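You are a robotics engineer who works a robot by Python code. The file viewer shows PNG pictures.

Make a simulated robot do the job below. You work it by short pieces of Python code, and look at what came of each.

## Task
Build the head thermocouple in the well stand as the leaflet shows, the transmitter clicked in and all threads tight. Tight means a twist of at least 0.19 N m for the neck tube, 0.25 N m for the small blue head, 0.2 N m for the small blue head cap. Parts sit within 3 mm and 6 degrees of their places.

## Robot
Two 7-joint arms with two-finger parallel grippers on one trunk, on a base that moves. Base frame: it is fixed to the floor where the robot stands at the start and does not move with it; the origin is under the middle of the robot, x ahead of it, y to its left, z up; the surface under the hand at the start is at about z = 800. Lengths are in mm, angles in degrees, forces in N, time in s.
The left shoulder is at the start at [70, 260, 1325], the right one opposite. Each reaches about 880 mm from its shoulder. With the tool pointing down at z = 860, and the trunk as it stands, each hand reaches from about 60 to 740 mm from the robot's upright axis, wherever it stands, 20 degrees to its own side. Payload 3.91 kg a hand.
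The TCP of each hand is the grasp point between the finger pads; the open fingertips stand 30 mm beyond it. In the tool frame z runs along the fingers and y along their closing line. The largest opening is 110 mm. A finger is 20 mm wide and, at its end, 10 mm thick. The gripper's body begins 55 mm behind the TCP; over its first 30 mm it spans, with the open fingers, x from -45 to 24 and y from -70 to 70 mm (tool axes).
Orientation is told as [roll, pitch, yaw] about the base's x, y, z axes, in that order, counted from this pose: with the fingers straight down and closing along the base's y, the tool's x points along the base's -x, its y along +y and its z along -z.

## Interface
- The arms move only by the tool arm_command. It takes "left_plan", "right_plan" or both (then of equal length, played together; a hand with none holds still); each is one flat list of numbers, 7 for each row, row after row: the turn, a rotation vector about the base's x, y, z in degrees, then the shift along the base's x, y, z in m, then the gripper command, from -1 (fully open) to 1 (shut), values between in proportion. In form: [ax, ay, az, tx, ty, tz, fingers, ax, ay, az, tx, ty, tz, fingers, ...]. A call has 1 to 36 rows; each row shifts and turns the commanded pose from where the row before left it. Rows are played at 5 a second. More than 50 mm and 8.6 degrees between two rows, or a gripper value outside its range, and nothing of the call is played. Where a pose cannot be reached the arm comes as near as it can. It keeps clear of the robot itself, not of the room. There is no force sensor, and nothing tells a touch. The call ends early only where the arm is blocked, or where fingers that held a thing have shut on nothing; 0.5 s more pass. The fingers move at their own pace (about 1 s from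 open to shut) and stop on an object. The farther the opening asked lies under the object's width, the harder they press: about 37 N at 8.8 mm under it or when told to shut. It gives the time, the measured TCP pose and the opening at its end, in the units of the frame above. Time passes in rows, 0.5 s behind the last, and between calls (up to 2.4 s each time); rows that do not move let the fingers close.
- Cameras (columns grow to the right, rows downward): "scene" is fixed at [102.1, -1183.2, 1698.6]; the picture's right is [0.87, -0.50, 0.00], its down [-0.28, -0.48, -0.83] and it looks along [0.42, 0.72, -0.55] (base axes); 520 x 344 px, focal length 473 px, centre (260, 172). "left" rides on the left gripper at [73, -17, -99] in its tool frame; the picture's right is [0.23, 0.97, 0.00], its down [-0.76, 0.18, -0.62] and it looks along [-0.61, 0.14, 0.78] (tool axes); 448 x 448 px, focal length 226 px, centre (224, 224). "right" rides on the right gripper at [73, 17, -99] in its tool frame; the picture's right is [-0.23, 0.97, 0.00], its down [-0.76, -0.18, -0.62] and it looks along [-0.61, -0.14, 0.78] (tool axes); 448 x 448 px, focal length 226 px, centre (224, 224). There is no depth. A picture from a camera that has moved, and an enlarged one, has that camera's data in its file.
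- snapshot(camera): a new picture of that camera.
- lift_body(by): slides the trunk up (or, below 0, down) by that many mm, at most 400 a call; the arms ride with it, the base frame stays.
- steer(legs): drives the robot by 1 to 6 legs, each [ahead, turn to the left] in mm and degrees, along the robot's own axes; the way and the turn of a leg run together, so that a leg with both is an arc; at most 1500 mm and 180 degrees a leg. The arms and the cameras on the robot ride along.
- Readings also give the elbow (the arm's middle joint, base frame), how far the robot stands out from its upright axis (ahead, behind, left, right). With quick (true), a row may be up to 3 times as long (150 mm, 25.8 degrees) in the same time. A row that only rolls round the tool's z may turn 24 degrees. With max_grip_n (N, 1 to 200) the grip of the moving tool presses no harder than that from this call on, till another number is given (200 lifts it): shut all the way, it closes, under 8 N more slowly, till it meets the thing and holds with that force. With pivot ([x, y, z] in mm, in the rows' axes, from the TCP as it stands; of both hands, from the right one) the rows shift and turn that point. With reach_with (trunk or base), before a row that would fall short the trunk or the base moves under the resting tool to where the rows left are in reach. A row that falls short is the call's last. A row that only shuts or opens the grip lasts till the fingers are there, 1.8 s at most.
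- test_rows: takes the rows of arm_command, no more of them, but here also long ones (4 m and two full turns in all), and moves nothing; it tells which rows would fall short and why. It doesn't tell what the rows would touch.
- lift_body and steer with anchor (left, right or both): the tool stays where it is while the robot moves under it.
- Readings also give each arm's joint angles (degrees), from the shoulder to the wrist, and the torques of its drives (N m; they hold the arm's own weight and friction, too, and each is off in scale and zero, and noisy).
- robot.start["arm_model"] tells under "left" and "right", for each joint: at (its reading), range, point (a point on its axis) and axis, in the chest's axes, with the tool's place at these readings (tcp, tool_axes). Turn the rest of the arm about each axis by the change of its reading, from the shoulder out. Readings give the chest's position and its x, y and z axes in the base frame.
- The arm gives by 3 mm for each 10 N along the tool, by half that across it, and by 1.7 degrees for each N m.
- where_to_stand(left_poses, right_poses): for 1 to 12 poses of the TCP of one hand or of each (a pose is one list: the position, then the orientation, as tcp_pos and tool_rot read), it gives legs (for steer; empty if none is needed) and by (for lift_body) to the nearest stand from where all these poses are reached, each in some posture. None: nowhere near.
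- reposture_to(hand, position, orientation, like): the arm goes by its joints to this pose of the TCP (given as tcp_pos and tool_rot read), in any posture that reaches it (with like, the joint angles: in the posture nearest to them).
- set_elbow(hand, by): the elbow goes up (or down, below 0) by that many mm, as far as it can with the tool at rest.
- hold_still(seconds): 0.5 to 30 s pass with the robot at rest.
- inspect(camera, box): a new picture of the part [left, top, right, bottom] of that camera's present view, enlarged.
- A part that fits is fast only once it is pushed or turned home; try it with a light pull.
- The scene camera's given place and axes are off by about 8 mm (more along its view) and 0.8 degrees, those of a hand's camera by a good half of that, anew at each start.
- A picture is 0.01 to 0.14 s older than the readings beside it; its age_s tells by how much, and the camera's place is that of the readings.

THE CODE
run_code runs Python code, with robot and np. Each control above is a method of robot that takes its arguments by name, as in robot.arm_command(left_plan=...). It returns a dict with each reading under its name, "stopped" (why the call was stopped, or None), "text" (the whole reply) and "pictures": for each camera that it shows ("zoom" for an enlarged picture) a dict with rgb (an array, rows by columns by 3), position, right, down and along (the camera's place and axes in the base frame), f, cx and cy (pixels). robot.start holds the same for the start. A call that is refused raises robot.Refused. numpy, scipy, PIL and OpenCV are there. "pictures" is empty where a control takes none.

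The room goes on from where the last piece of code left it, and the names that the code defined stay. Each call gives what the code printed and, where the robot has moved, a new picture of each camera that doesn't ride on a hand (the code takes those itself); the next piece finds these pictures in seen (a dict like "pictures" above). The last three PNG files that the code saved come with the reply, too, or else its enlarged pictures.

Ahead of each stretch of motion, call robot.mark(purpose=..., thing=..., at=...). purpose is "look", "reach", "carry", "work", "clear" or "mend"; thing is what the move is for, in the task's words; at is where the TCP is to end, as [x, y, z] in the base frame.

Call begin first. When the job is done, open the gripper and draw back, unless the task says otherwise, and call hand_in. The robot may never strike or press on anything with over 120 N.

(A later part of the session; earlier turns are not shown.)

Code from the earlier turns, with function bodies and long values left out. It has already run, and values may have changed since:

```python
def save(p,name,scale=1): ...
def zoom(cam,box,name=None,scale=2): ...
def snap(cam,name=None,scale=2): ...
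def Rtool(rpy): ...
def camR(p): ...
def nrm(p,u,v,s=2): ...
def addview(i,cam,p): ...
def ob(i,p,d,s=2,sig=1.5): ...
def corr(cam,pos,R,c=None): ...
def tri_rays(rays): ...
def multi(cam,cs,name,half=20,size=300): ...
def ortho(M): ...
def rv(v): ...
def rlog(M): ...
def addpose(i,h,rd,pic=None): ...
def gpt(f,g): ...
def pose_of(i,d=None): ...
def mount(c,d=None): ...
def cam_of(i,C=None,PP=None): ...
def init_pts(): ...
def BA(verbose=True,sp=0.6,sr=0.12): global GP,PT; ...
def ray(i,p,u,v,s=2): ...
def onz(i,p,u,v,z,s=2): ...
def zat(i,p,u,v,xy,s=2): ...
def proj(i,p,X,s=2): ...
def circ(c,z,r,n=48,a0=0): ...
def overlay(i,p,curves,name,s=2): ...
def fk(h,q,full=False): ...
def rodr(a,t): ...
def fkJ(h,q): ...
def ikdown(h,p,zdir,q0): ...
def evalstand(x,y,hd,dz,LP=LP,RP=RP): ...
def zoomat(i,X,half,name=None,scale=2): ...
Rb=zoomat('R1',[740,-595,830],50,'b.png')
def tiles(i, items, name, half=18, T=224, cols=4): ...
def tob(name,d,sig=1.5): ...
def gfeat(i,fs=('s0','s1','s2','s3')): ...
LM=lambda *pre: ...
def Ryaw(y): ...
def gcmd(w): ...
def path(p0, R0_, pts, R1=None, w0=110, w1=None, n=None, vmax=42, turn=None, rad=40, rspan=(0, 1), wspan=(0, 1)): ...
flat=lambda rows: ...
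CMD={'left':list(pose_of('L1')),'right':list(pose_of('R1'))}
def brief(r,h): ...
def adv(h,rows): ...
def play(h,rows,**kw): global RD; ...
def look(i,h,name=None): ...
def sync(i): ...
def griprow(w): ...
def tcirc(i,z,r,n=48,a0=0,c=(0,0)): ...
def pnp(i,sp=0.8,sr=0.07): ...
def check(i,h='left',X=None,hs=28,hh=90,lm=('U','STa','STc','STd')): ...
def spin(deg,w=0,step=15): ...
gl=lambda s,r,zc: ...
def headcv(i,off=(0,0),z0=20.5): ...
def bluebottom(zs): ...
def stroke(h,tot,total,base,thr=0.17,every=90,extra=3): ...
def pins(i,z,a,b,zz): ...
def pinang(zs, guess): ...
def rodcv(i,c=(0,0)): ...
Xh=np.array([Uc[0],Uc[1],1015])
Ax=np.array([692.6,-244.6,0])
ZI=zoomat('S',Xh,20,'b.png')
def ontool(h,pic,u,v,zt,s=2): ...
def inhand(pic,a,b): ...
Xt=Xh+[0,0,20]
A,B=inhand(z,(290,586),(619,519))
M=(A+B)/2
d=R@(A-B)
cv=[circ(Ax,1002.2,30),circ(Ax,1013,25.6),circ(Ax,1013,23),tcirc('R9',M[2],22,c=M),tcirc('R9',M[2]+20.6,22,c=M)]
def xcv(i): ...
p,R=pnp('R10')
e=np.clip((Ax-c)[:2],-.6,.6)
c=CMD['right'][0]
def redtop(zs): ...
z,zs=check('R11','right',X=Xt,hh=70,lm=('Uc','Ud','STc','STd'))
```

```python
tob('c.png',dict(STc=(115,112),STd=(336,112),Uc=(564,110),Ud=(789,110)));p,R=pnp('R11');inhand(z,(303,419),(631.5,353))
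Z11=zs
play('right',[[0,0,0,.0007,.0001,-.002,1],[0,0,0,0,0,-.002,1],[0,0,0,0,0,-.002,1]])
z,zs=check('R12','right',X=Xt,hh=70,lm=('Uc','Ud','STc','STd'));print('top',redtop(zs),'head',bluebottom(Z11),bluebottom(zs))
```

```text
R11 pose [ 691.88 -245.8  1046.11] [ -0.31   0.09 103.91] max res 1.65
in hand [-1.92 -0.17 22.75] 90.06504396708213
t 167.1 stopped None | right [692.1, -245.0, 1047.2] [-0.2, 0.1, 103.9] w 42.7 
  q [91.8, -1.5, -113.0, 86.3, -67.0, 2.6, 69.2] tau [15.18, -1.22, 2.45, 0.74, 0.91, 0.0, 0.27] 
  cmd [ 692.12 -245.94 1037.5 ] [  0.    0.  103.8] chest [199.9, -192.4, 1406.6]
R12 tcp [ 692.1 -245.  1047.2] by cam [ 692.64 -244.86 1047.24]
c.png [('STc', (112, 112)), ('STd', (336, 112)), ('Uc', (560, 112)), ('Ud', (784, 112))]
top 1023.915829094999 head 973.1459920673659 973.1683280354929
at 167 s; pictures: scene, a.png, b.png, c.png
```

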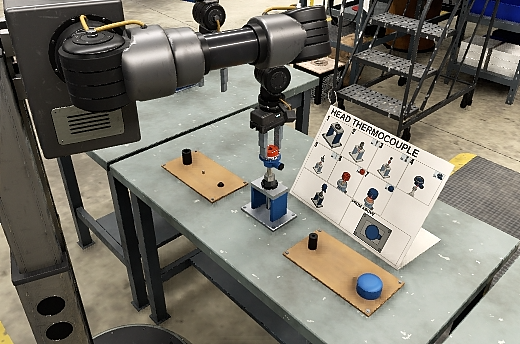

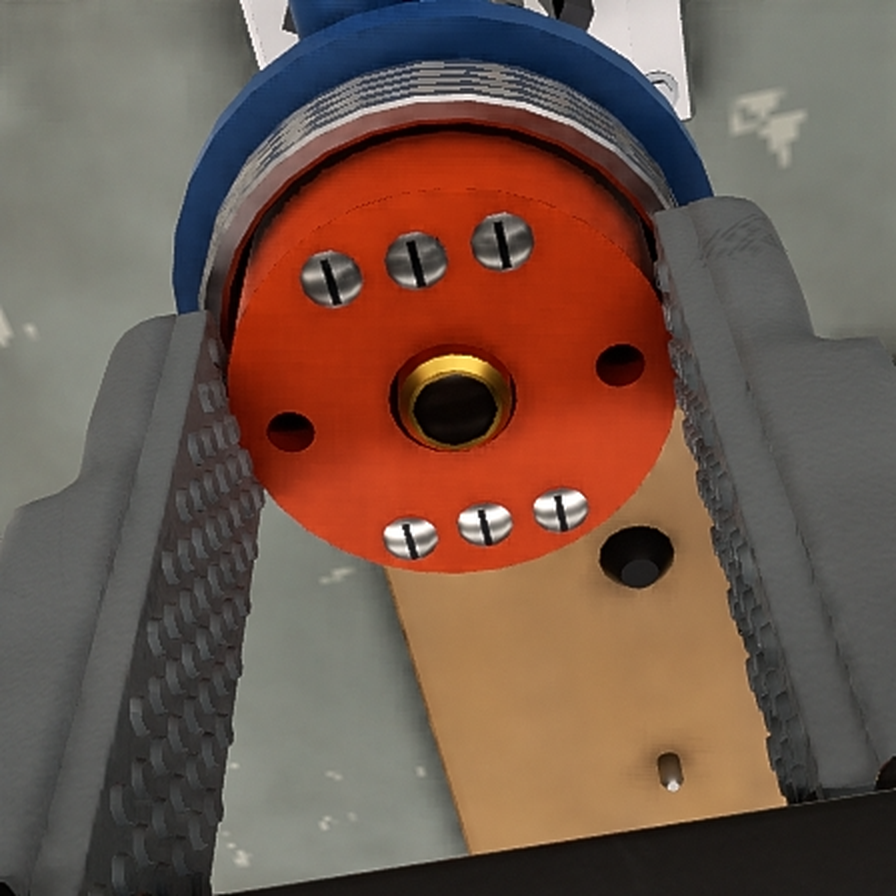

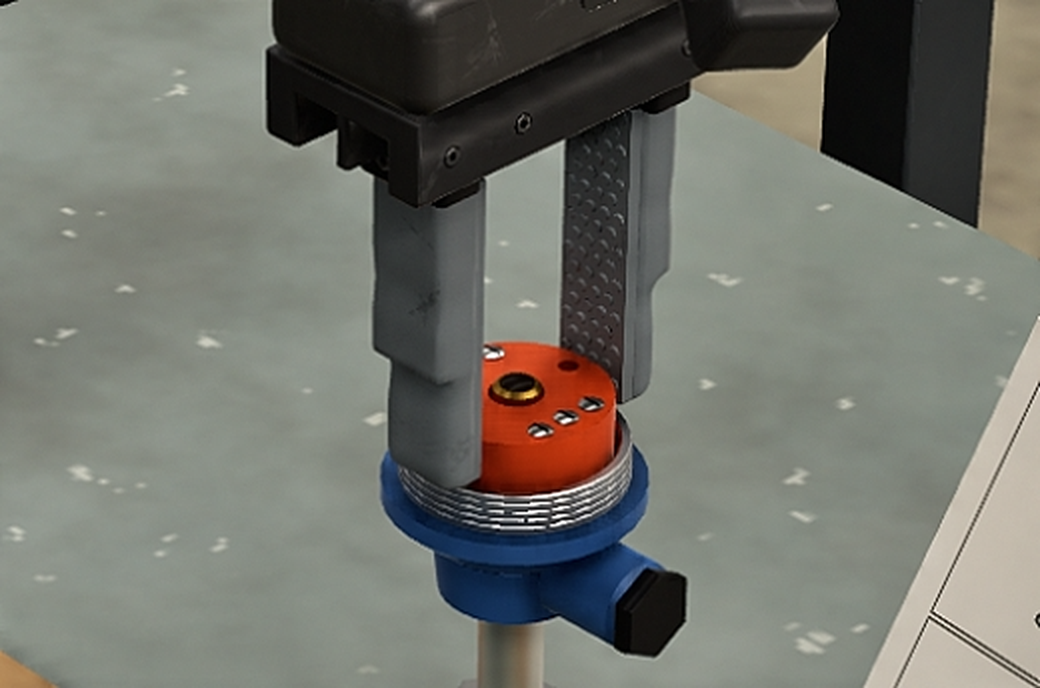

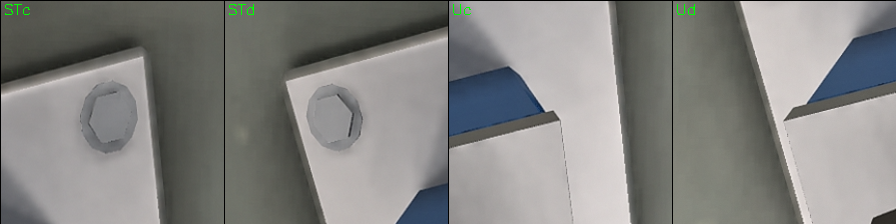

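```python
play('right',[[0,0,0,0,0,.004,1],[0,0,0,0,0,.004,1],[0,0,0,0,0,.002,1],[0,0,0,0,0,.0015,1]])
z,zs=check('R13','right',X=Xt,hh=70,lm=('Uc','Ud','STc','STd'));print('top',redtop(zs),'head',bluebottom(zs))
```

```text
t 168.2 stopped None | right [692.7, -245.7, 1048.1] [-0.1, 0.0, 104.0] w 42.7 
  q [92.1, -1.3, -112.7, 87.2, -67.4, 2.4, 69.7] tau [26.94, -0.88, 8.77, -0.89, 0.35, 0.11, 0.09] 
  cmd [ 692.12 -245.94 1049.  ] [  0.    0.  103.8] chest [202.9, -192.1, 1406.8]
R13 tcp [ 692.7 -245.7 1048.1] by cam [ 692.66 -246.29 1048.52]
c.png [('STc', (112, 112)), ('STd', (336, 112)), ('Uc', (560, 112)), ('Ud', (784, 112))]
top 1025.483811040101 head 974.8900961852272
at 168 s; pictures: scene, a.png, b.png, c.png
```

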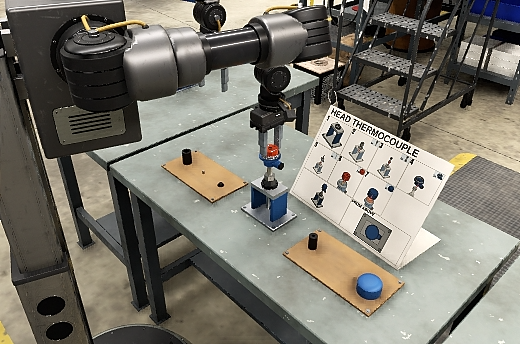

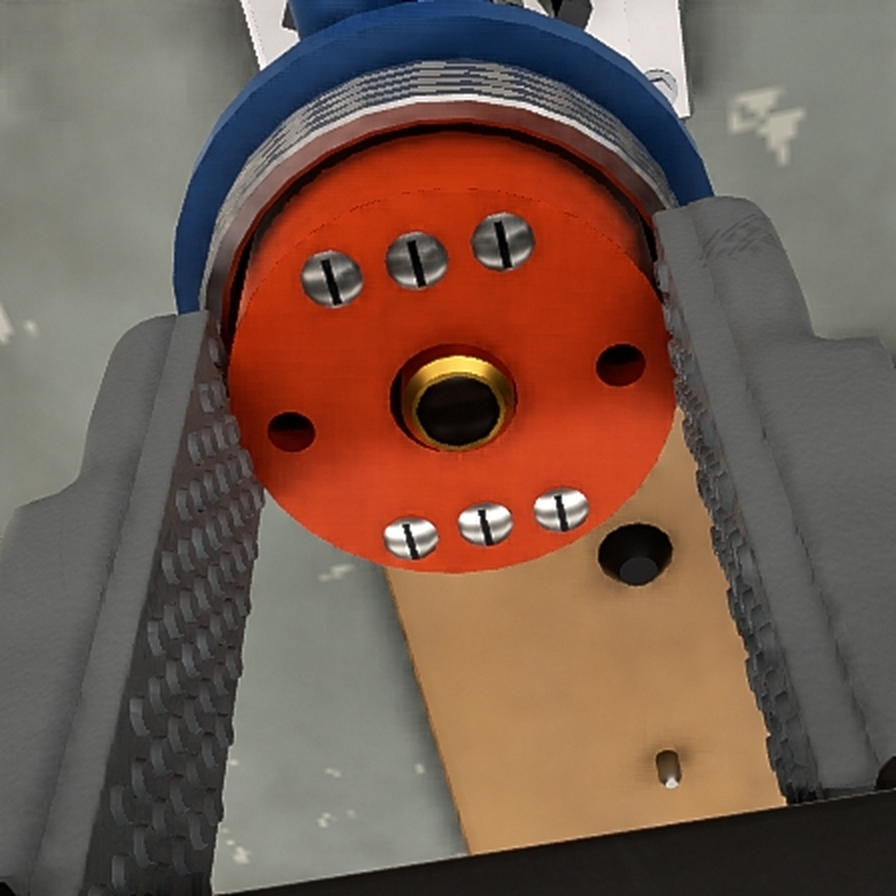

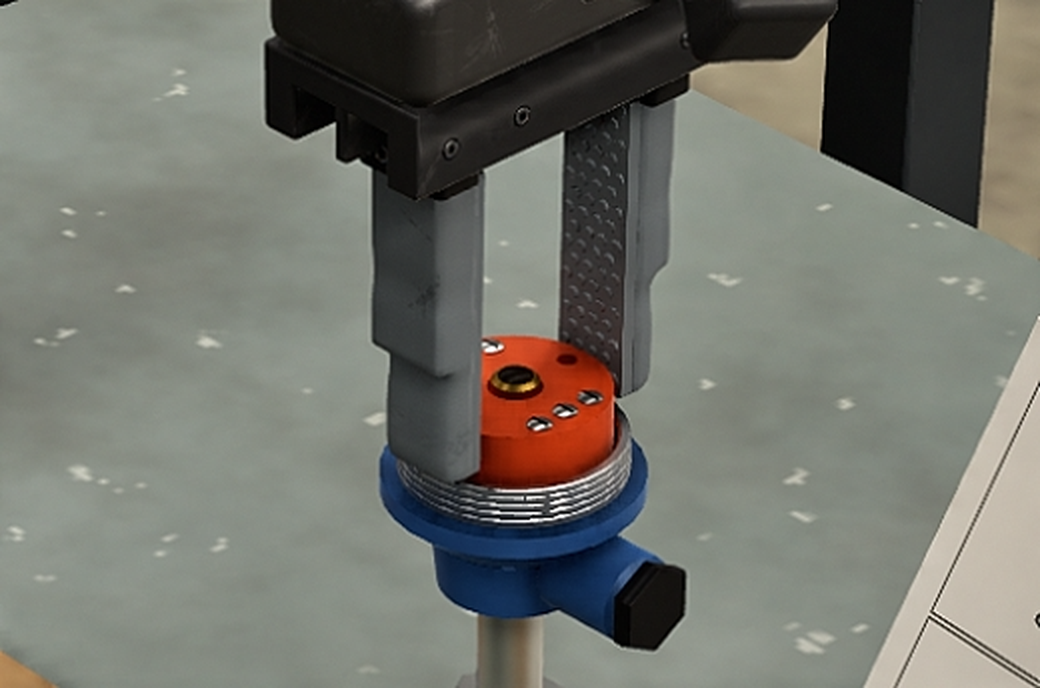

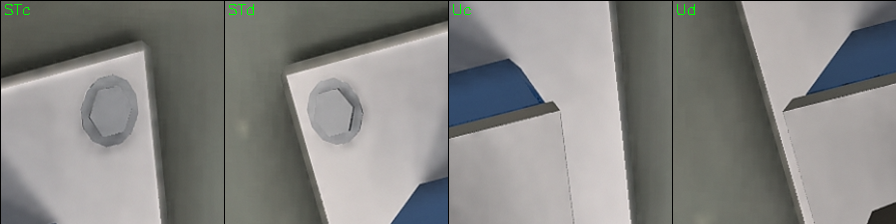

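```python
zc=zoomat('S',[746,-627,825],26)
Cc=np.array([746.7,-626.9,0])
cv=[circ(Cc,807.6,30),circ(Cc,834,29.6),circ(Cc,838,20)]
overlay('S',zc,cv,'a.png');overlay('R1',Rb,cv,'b.png')
```

```text
at 168 s; pictures: a.png, b.png
```

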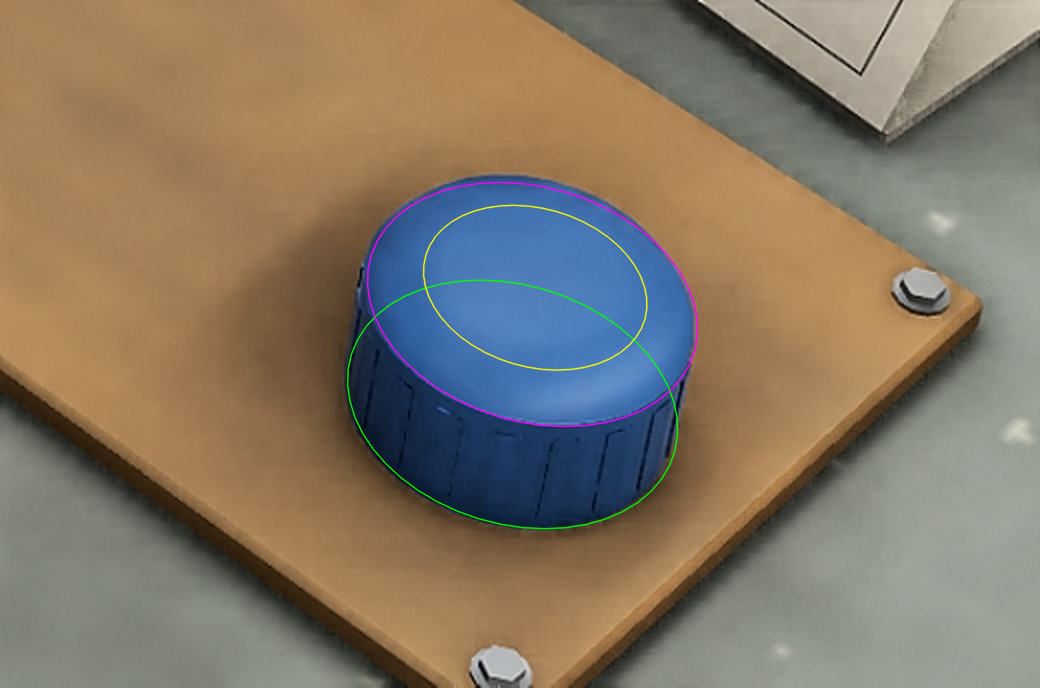

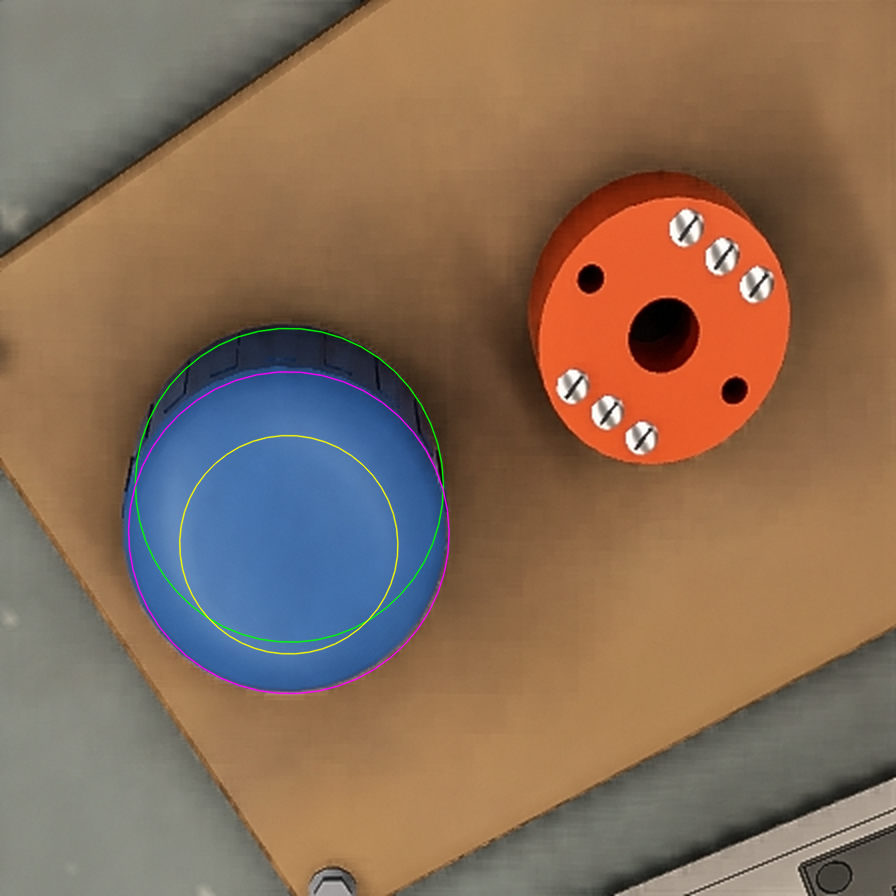

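```python
Cc=np.array([746.0,-627.2,835.5])
play('right',[[0,0,0,.0002,0,-.0022,1],[0,0,0,0,0,-.0023,1]])
robot.mark(purpose='clear',thing='transmitter',at=[692,-246,1100])
play('right',griprow(62))
p=CMD['right'][0]
rows=path(*CMD['right'],[[p[0],p[1],1115],[Cc[0]-12,Cc[1]+90,1030],[Cc[0],Cc[1],950],[Cc[0],Cc[1],885]],None,62,84,turn=125,rad=35,rspan=(.03,.97),wspan=(.07,.5))
t=robot.test_rows(right_plan=flat(np.vstack([rows,[0,0,0,0,0,-.045,0]])))['text'];print(t,len(rows))
assert 'every row' in t
robot.mark(purpose='reach',thing='small blue head cap',at=[746,-627,845])
play('right',rows)
look('R14','right');z=zoomat('R14',Cc,75);tiles('R14',LM('TR','Ih'),'c.png');ZT=zoomat('S',Xh-[0,0,40],28,'b.png')
overlay('R14',z,[circ(Cc,807.6,30),circ(Cc,835.5,30)],'a.png')
```

```text
t 169.1 stopped None | right [694.3, -244.4, 1046.1] [0.0, 0.0, 104.0] w 42.7 
  q [91.8, -1.4, -112.8, 86.5, -67.3, 2.7, 69.2] tau [22.75, -0.58, 5.63, -0.44, 0.53, -0.28, 0.17] 
  cmd [ 692.32 -245.94 1044.5 ] [  0.    0.  103.8] chest [202.5, -194.0, 1405.9]
t 169.9 stopped None | right [692.7, -245.5, 1045.1] [0.0, 0.0, 104.1] w 61.6 
  q [91.8, -1.4, -112.8, 86.5, -67.3, 2.6, 69.2] tau [22.73, 0.09, 5.75, -0.13, 0.25, -0.18, 0.21] 
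  cmd [ 692.32 -245.94 1044.5 ] [  0.    0.  103.8] chest [202.5, -193.7, 1405.8]
every row is in reach 19
t 174.1 stopped None | right [746.2, -627.2, 886.8] [-0.2, -0.3, -131.1] w 82.6 
  q [75.1, 29.1, -122.8, 54.8, -49.1, 10.1, -110.4] tau [24.65, 2.03, 3.63, -1.75, 0.21, -0.28, 0.14] 
  cmd [ 746.  -627.2  885. ] [   0.     0.  -131.2] chest [202.4, -194.3, 1405.8]
R14 tcp [ 746.2 -627.2  886.8] by cam [ 747.23 -627.73  887.63]
c.png [('TRd', (112, 112)), ('TRc', (336, 112))]
at 174 s; pictures: scene, c.png, b.png, a.png
```

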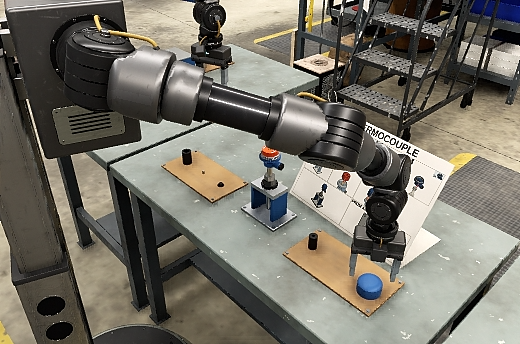

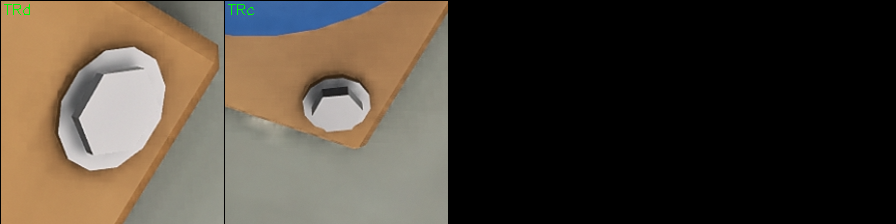

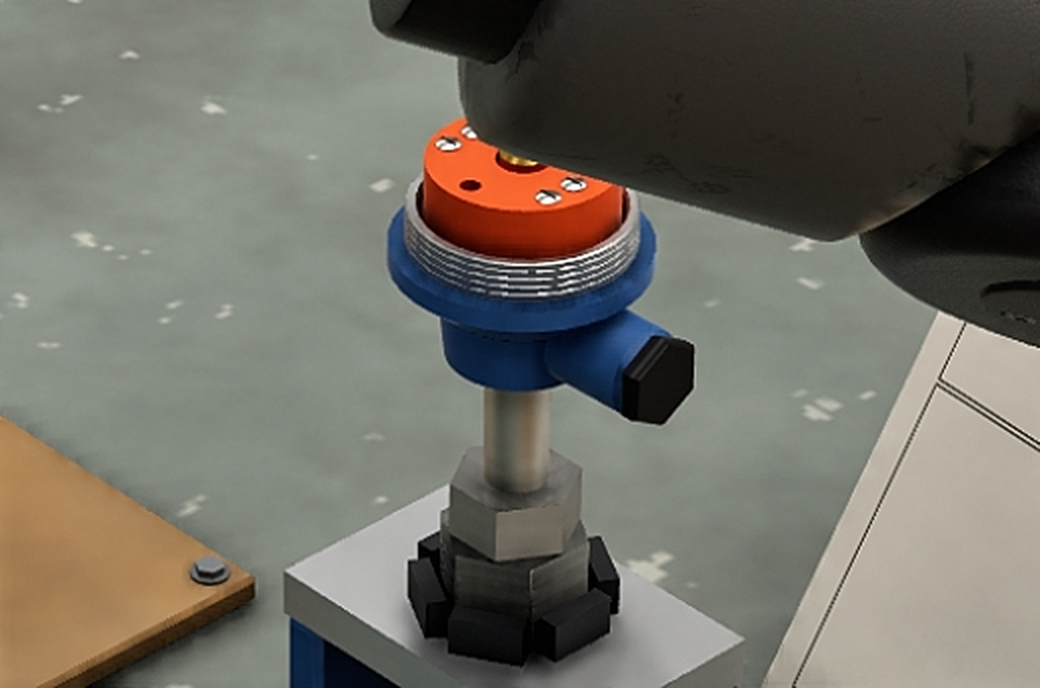

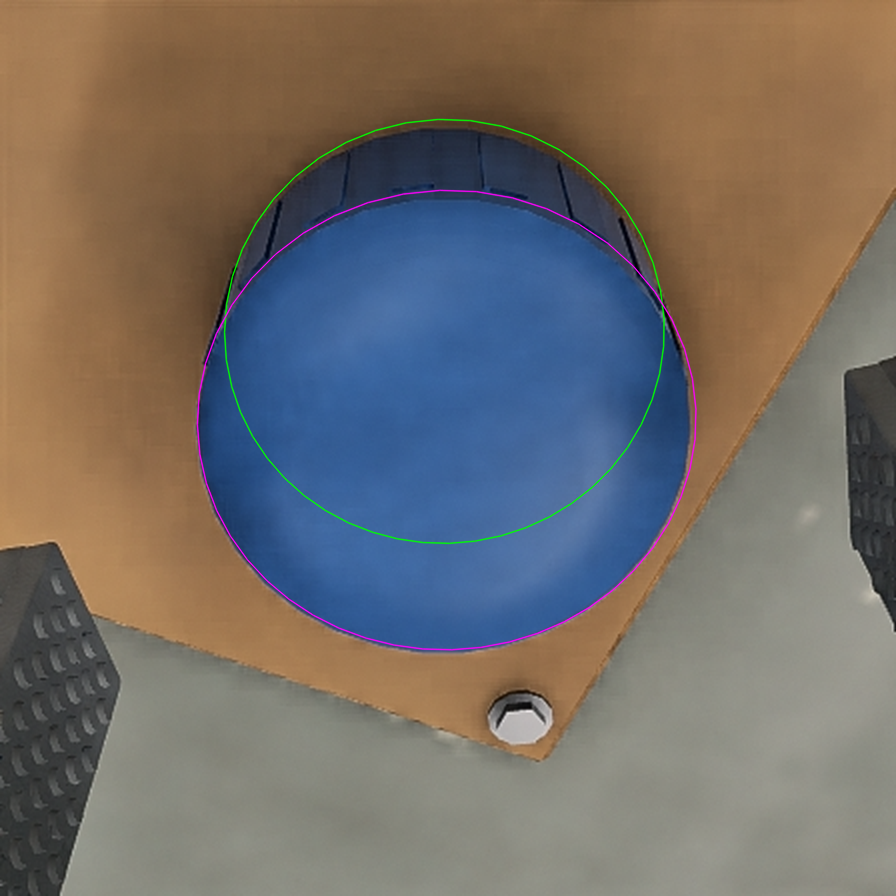

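```python
c=CMD['right'][0]
play('right',np.vstack([path(*CMD['right'],[c+[-.9,-.1,-41.5]],None,83,76,vmax=14),griprow(0)]),max_grip_n=28)
look('R15','right');z=zoomat('R15',Cc,90);zs=zoomat('S',Cc,28)
def capcv(i,off=(0,0),zb=37.6): return [tcirc(i,zb,29.7,c=off),tcirc(i,zb-28,29.7,c=off)]
overlay('R15',z,capcv('R15'),'a.png');overlay('S',zs,capcv('R15'),'b.png')
```

```text
t 177.8 stopped None | right [745.0, -626.1, 844.6] [-0.2, -0.3, -131.0] w 58.2 
  q [69.5, 24.7, -124.2, 44.4, -45.4, 13.7, -112.6] tau [23.09, 2.2, 3.08, -2.59, 0.16, -0.04, 0.11] 
  cmd [ 745.1 -627.3  843.5] [   0.     0.  -131.2] chest [202.5, -194.1, 1405.9]
R15 tcp [ 745.  -626.1  844.6] by cam [ 746.   -624.88  845.9 ]
at 178 s; pictures: scene, a.png, b.png
```

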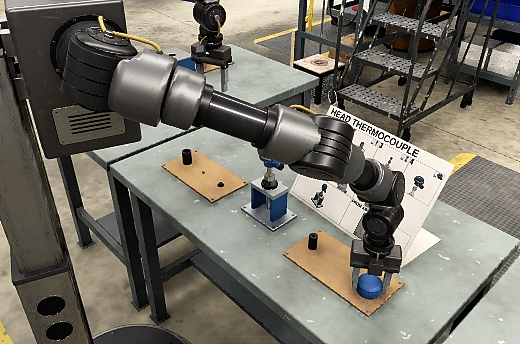

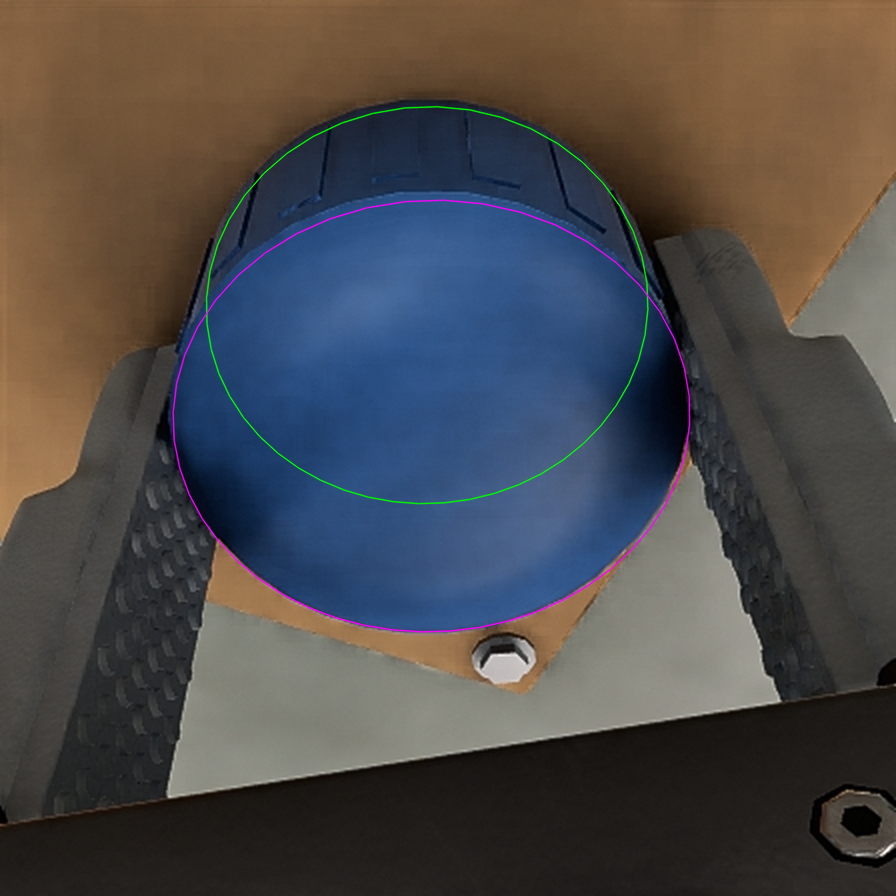

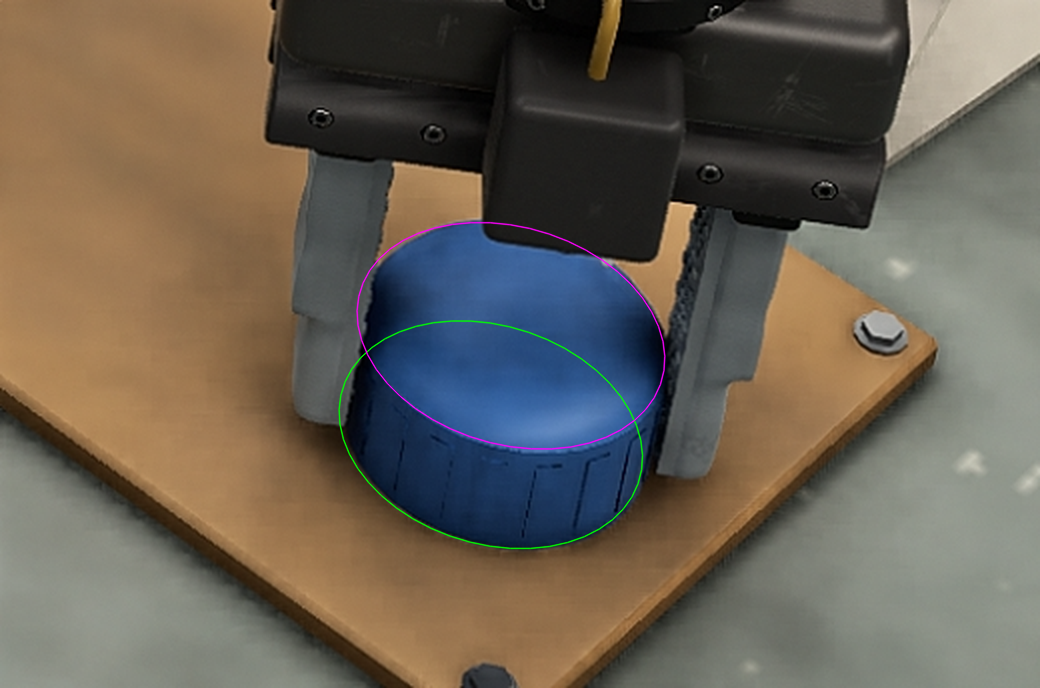

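```python
offC=np.array([.7,-.2,37.6])
robot.mark(purpose='carry',thing='small blue head cap',at=[693,-245,1046])
p=CMD['right'][0];T=Ax-Ryaw(-28)@[.7,-.2,0]+[-.7,.3,0]
rows=path(*CMD['right'],[[p[0],p[1],950],[T[0]+14,T[1]-110,1098],[T[0],T[1],1100],[T[0],T[1],1069]],None,0,0,turn=103.2,vmax=38,rad=45,rspan=(.06,.95))
t=robot.test_rows(right_plan=flat(rows))['text'];print(t,len(rows))
assert 'every row' in t
play('right',rows)
look('R16','right');z=zoomat('R16',Xt,90);tiles('R16',LM('TRa','U','STa','STc','TLd'),'c.png');zs=zoomat('S',Xt,28)
cv=capcv('R16',offC)+[circ(Ax,1002.2,30),circ(Ax,1012.8,25.6)]
overlay('R16',z,cv,'a.png');overlay('S',zs,cv,'b.png')
```

```text
every row is in reach 17
t 181.7 stopped None | right [693.0, -241.7, 1068.5] [-0.3, -0.1, -27.8] w 58.2 
  q [100.1, -4.5, -121.7, 89.5, -57.9, 9.8, -153.1] tau [24.33, 1.15, 5.49, -1.82, 0.09, -0.24, 0.15] 
  cmd [ 692.61 -244.45 1069.  ] [  0.   0. -28.] chest [202.1, -193.4, 1406.7]
R16 tcp [ 693.  -241.7 1068.5] by cam [ 692.69 -240.77 1069.57]
c.png [('TLd', (112, 112)), ('STa', (336, 112)), ('STc', (560, 112)), ('Uc', (784, 112)), ('Ud', (112, 336)), ('Ub', (336, 336)), ('TRa', (560, 336))]
at 182 s; pictures: scene, c.png, a.png, b.png
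```

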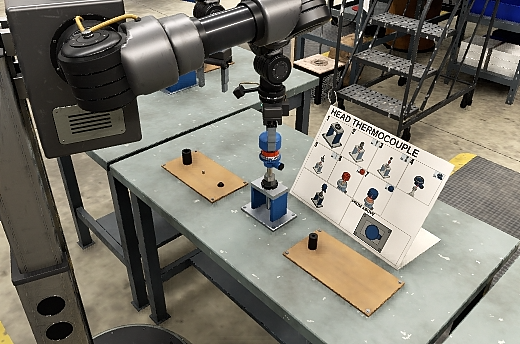

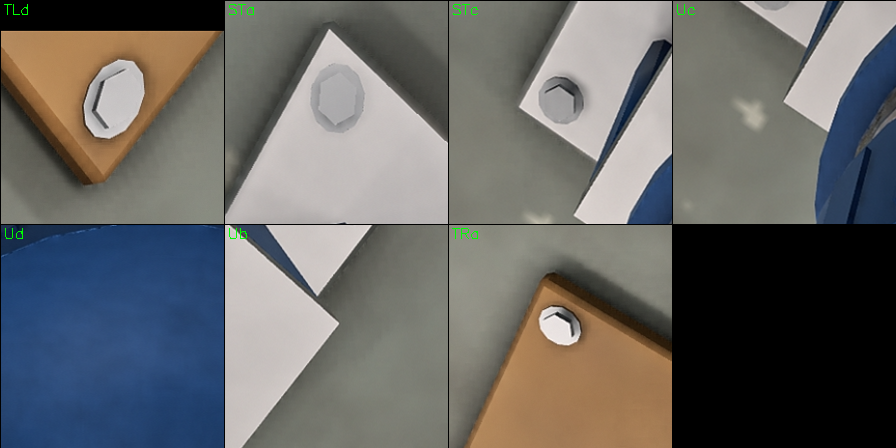

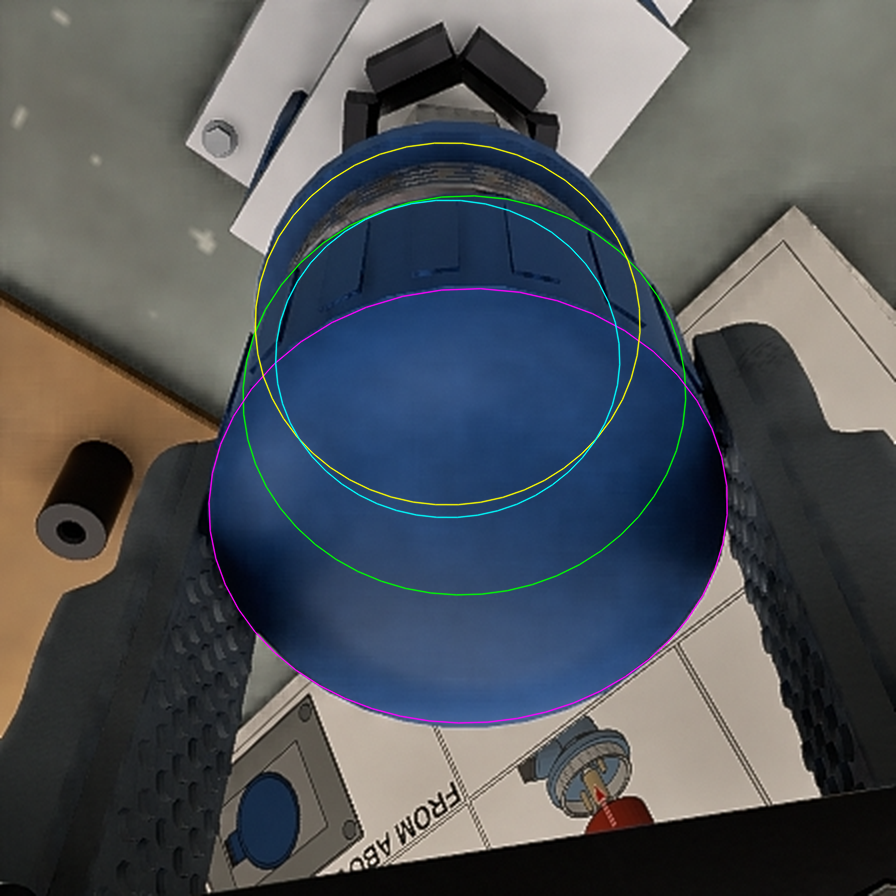

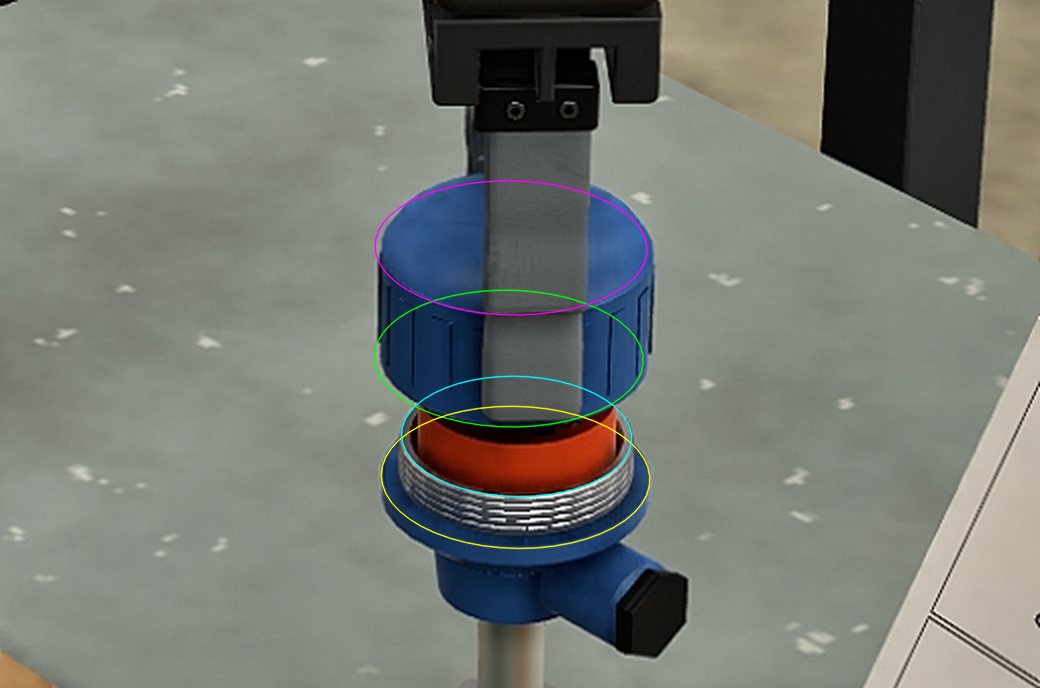

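```python
tob('c.png',dict(TLd=(119,100),STa=(338,101),STc=(560,104),Uc=(783,102),Ub=(339,324),TRa=(558,329)));p,R=pnp('R16')
b=p+R@offC;e=(Ax-b)[:2]*0.8;print(b,e)
c=CMD['right'][0]
play('right',path(*CMD['right'],[c+[e[0],e[1],-4],c+[e[0],e[1],-15.5]],None,0,0,turn=8,vmax=3.5,rad=2))
look('R17','right');z=zoomat('R17',Xt,90,'a.png');tiles('R17',LM('TRa','Uc','Ub','STa','STc','TLd'),'c.png');zs=zoomat('S',Xt,28,'b.png')
```

```text
R16 pose [ 693.94 -242.44 1068.89] [ -0.27  -0.2  -27.75] max res 2.08
[ 693.27 -242.51 1031.29] [-0.53 -1.67]
t 184.2 stopped None | right [691.6, -244.8, 1054.5] [-0.1, 0.0, -20.2] w 58.2 
  q [99.3, -4.5, -123.9, 89.7, -55.6, 8.9, -160.5] tau [23.77, 1.23, 6.17, -1.94, 0.03, -0.23, 0.14] 
  cmd [ 692.08 -246.12 1053.5 ] [  0.   0. -20.] chest [202.3, -193.0, 1406.7]
R17 tcp [ 691.6 -244.8 1054.5] by cam [ 690.46 -244.64 1054.63]
c.png [('TLd', (112, 112)), ('STa', (336, 112)), ('STc', (560, 112)), ('Uc', (784, 112)), ('Ub', (112, 336)), ('TRa', (336, 336))]
at 184 s; pictures: scene, a.png, c.png, b.png
```

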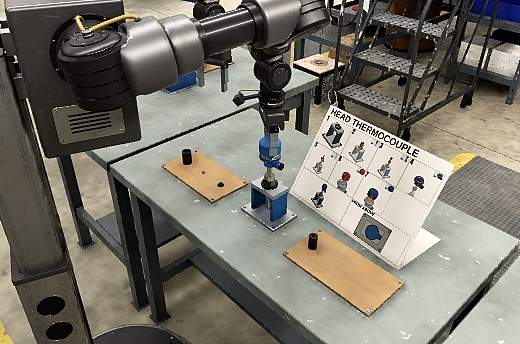

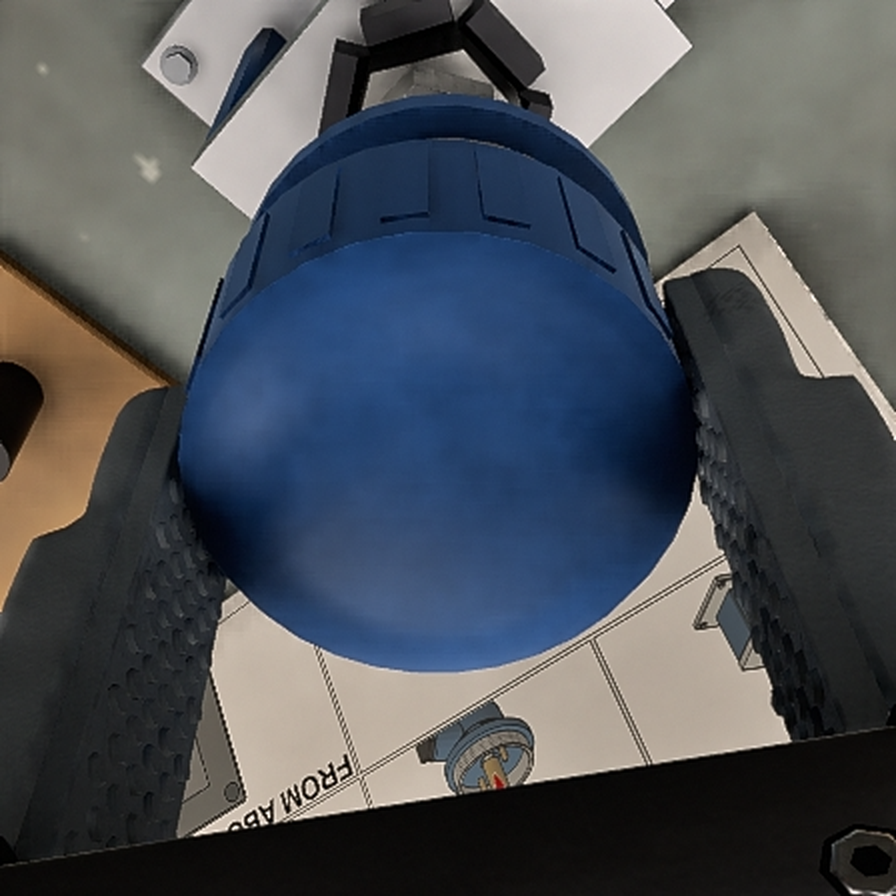

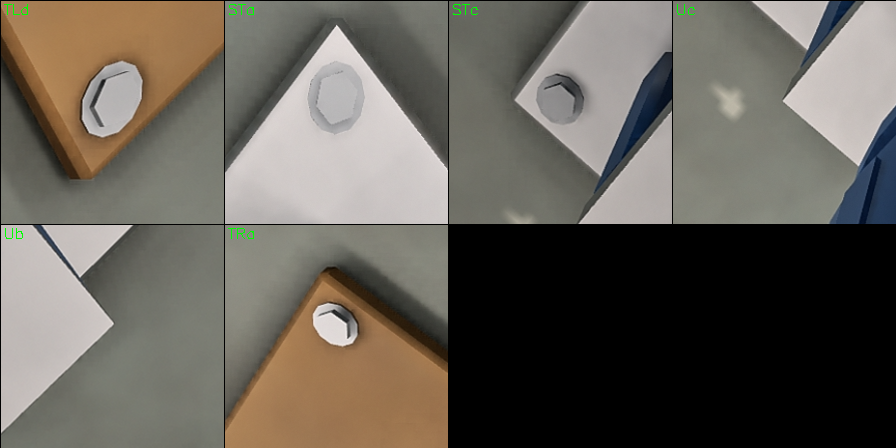

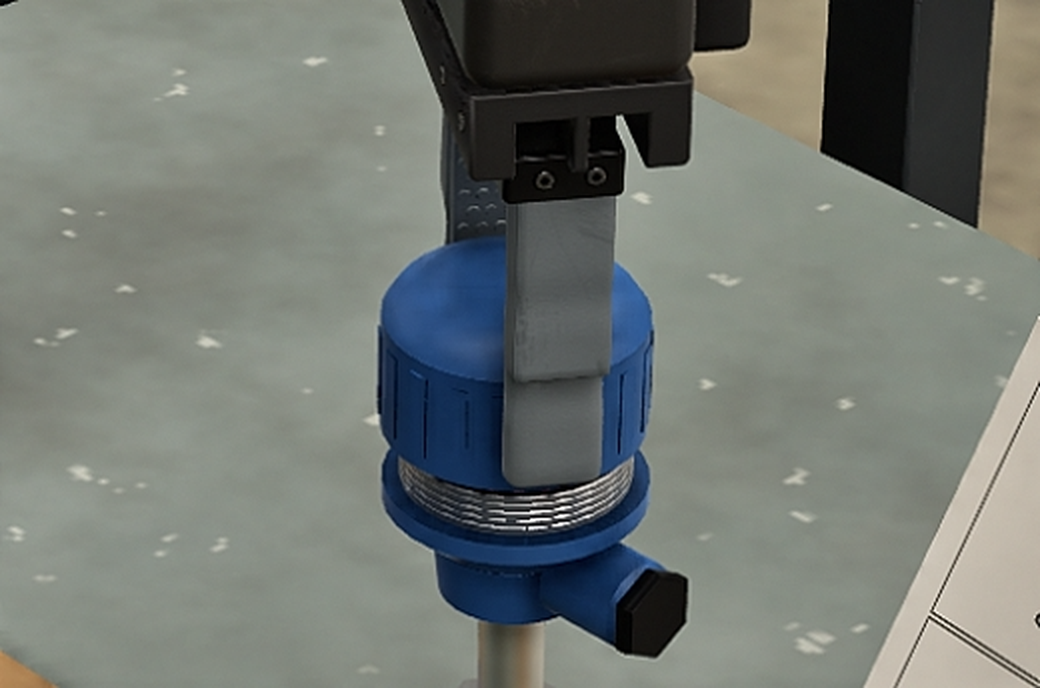

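```python
tob('c.png',dict(TLd=(117,100),STa=(337,100),STc=(559,103),Uc=(782,101),Ub=(114,324),TRa=(333,328)));p,R=pnp('R17')
b=p+R@offC;e=(Ax-b)[:2]*0.8;print(b,e)
c=CMD['right'][0];dz=1005.0-b[2]
play('right',path(*CMD['right'],[c+[e[0],e[1],-1.5],c+[e[0],e[1],dz]],None,0,0,vmax=2.5,rad=.7))
z,zs=check('R18','right',X=Xt,hh=90,lm=('TRa','Uc','Ub','STa','STc','TLd'))
```

```text
R17 pose [ 692.43 -245.64 1054.53] [ -0.12   0.   -20.16] max res 2.46
[ 691.67 -245.66 1016.93] [0.74 0.85]
t 185.8 stopped None | right [692.0, -245.1, 1045.7] [-0.2, -0.3, -20.2] w 58.2 
  q [98.3, -5.0, -124.5, 88.4, -55.2, 8.5, -161.1] tau [18.18, 0.34, 3.68, -0.32, 0.61, 0.06, 0.03] 
  cmd [ 692.82 -245.28 1041.57] [  0.   0. -20.] chest [202.0, -192.6, 1407.5]
R18 tcp [ 692.  -245.1 1045.7] by cam [ 692.22 -243.57 1046.58]
c.png [('TLd', (112, 112)), ('STa', (336, 112)), ('STc', (560, 112)), ('Uc', (784, 112)), ('Ub', (112, 336)), ('TRa', (336, 336))]
at 186 s; pictures: scene, a.png, b.png, c.png
```

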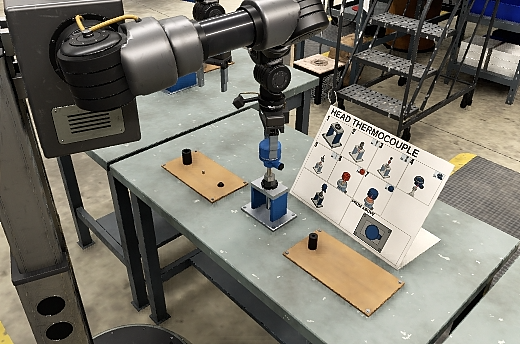

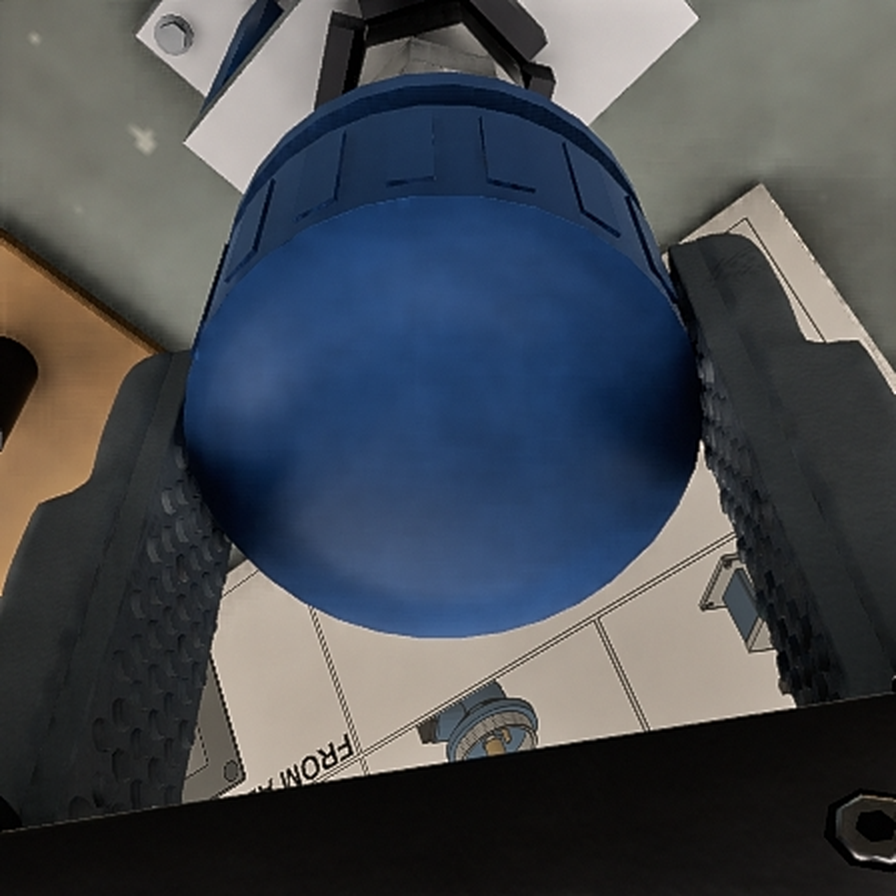

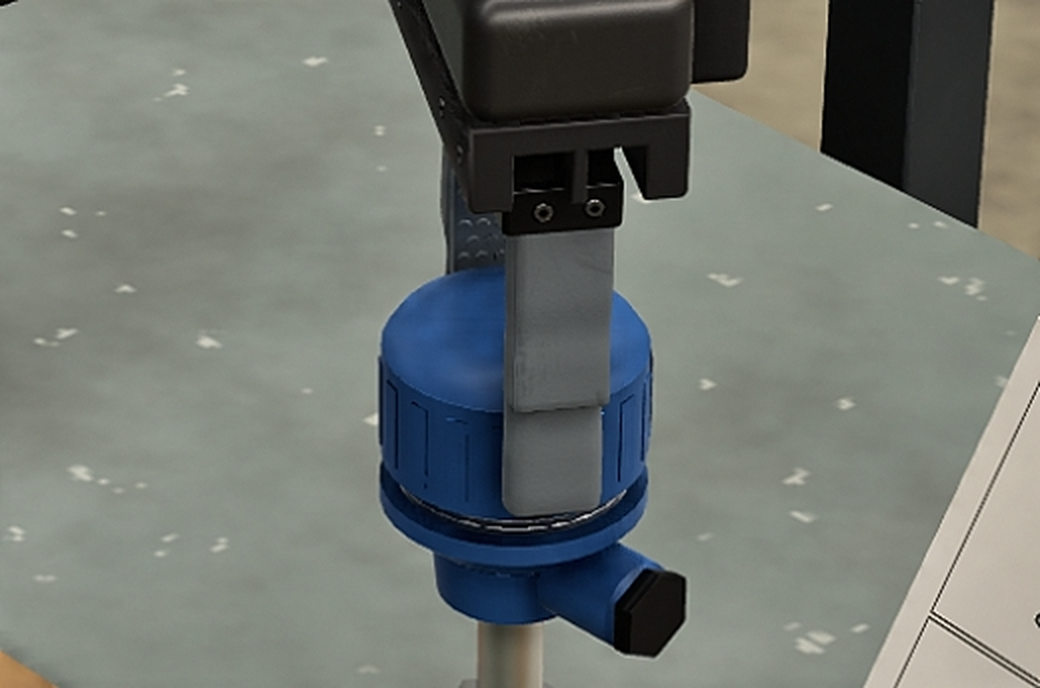

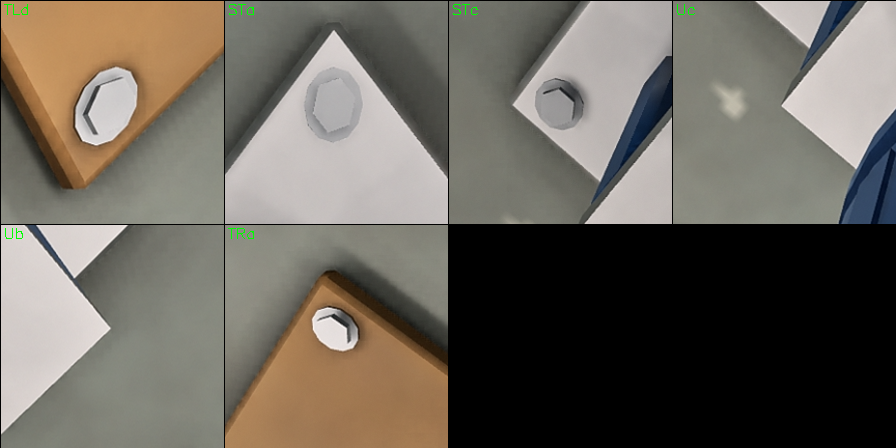

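```python
tob('c.png',dict(TLd=(112,108),STa=(334,106),STc=(558,108),Uc=(781,106),Ub=(111,328),TRa=(333,332)));p,R=pnp('R18')
robot.mark(purpose='work',thing='small blue head cap',at=[693,-245,1040])
play('right',spin(-180,step=18),max_grip_n=17)
zs=zoomat('S',Xt,28,'a.png')
tot,tight=stroke('right',180,140,0.15,thr=.2,every=360)
zs=zoomat('S',Xt,28,'b.png')
```

```text
R18 pose [ 693.   -244.56 1046.33] [ -0.15  -0.28 -20.15] max res 1.42
t 188.4 stopped None | right [693.5, -242.7, 1044.0] [0.0, -0.4, 160.5] w 58.8 
  q [89.1, -0.6, -108.3, 85.0, -71.5, 0.5, 10.5] tau [20.87, 0.91, 4.12, -1.86, 0.13, -0.44, 0.24] 
  cmd [ 692.82 -245.28 1041.57] [  0.   0. 160.] chest [202.0, -192.3, 1407.5]
t 190.6 stopped None | right [693.5, -243.6, 1045.1] [0.0, -0.1, 20.1] w 58.8 
  q [88.4, -0.3, -106.8, 85.0, -73.0, -0.7, 150.5] tau [21.88, -0.19, 4.56, 0.27, -0.18, -0.21, 0.22] 
  cmd [ 692.82 -245.28 1041.57] [ 0.  0. 20.] chest [201.7, -192.3, 1404.0]
total 320 tight False
at 191 s; pictures: scene, a.png, b.png
```

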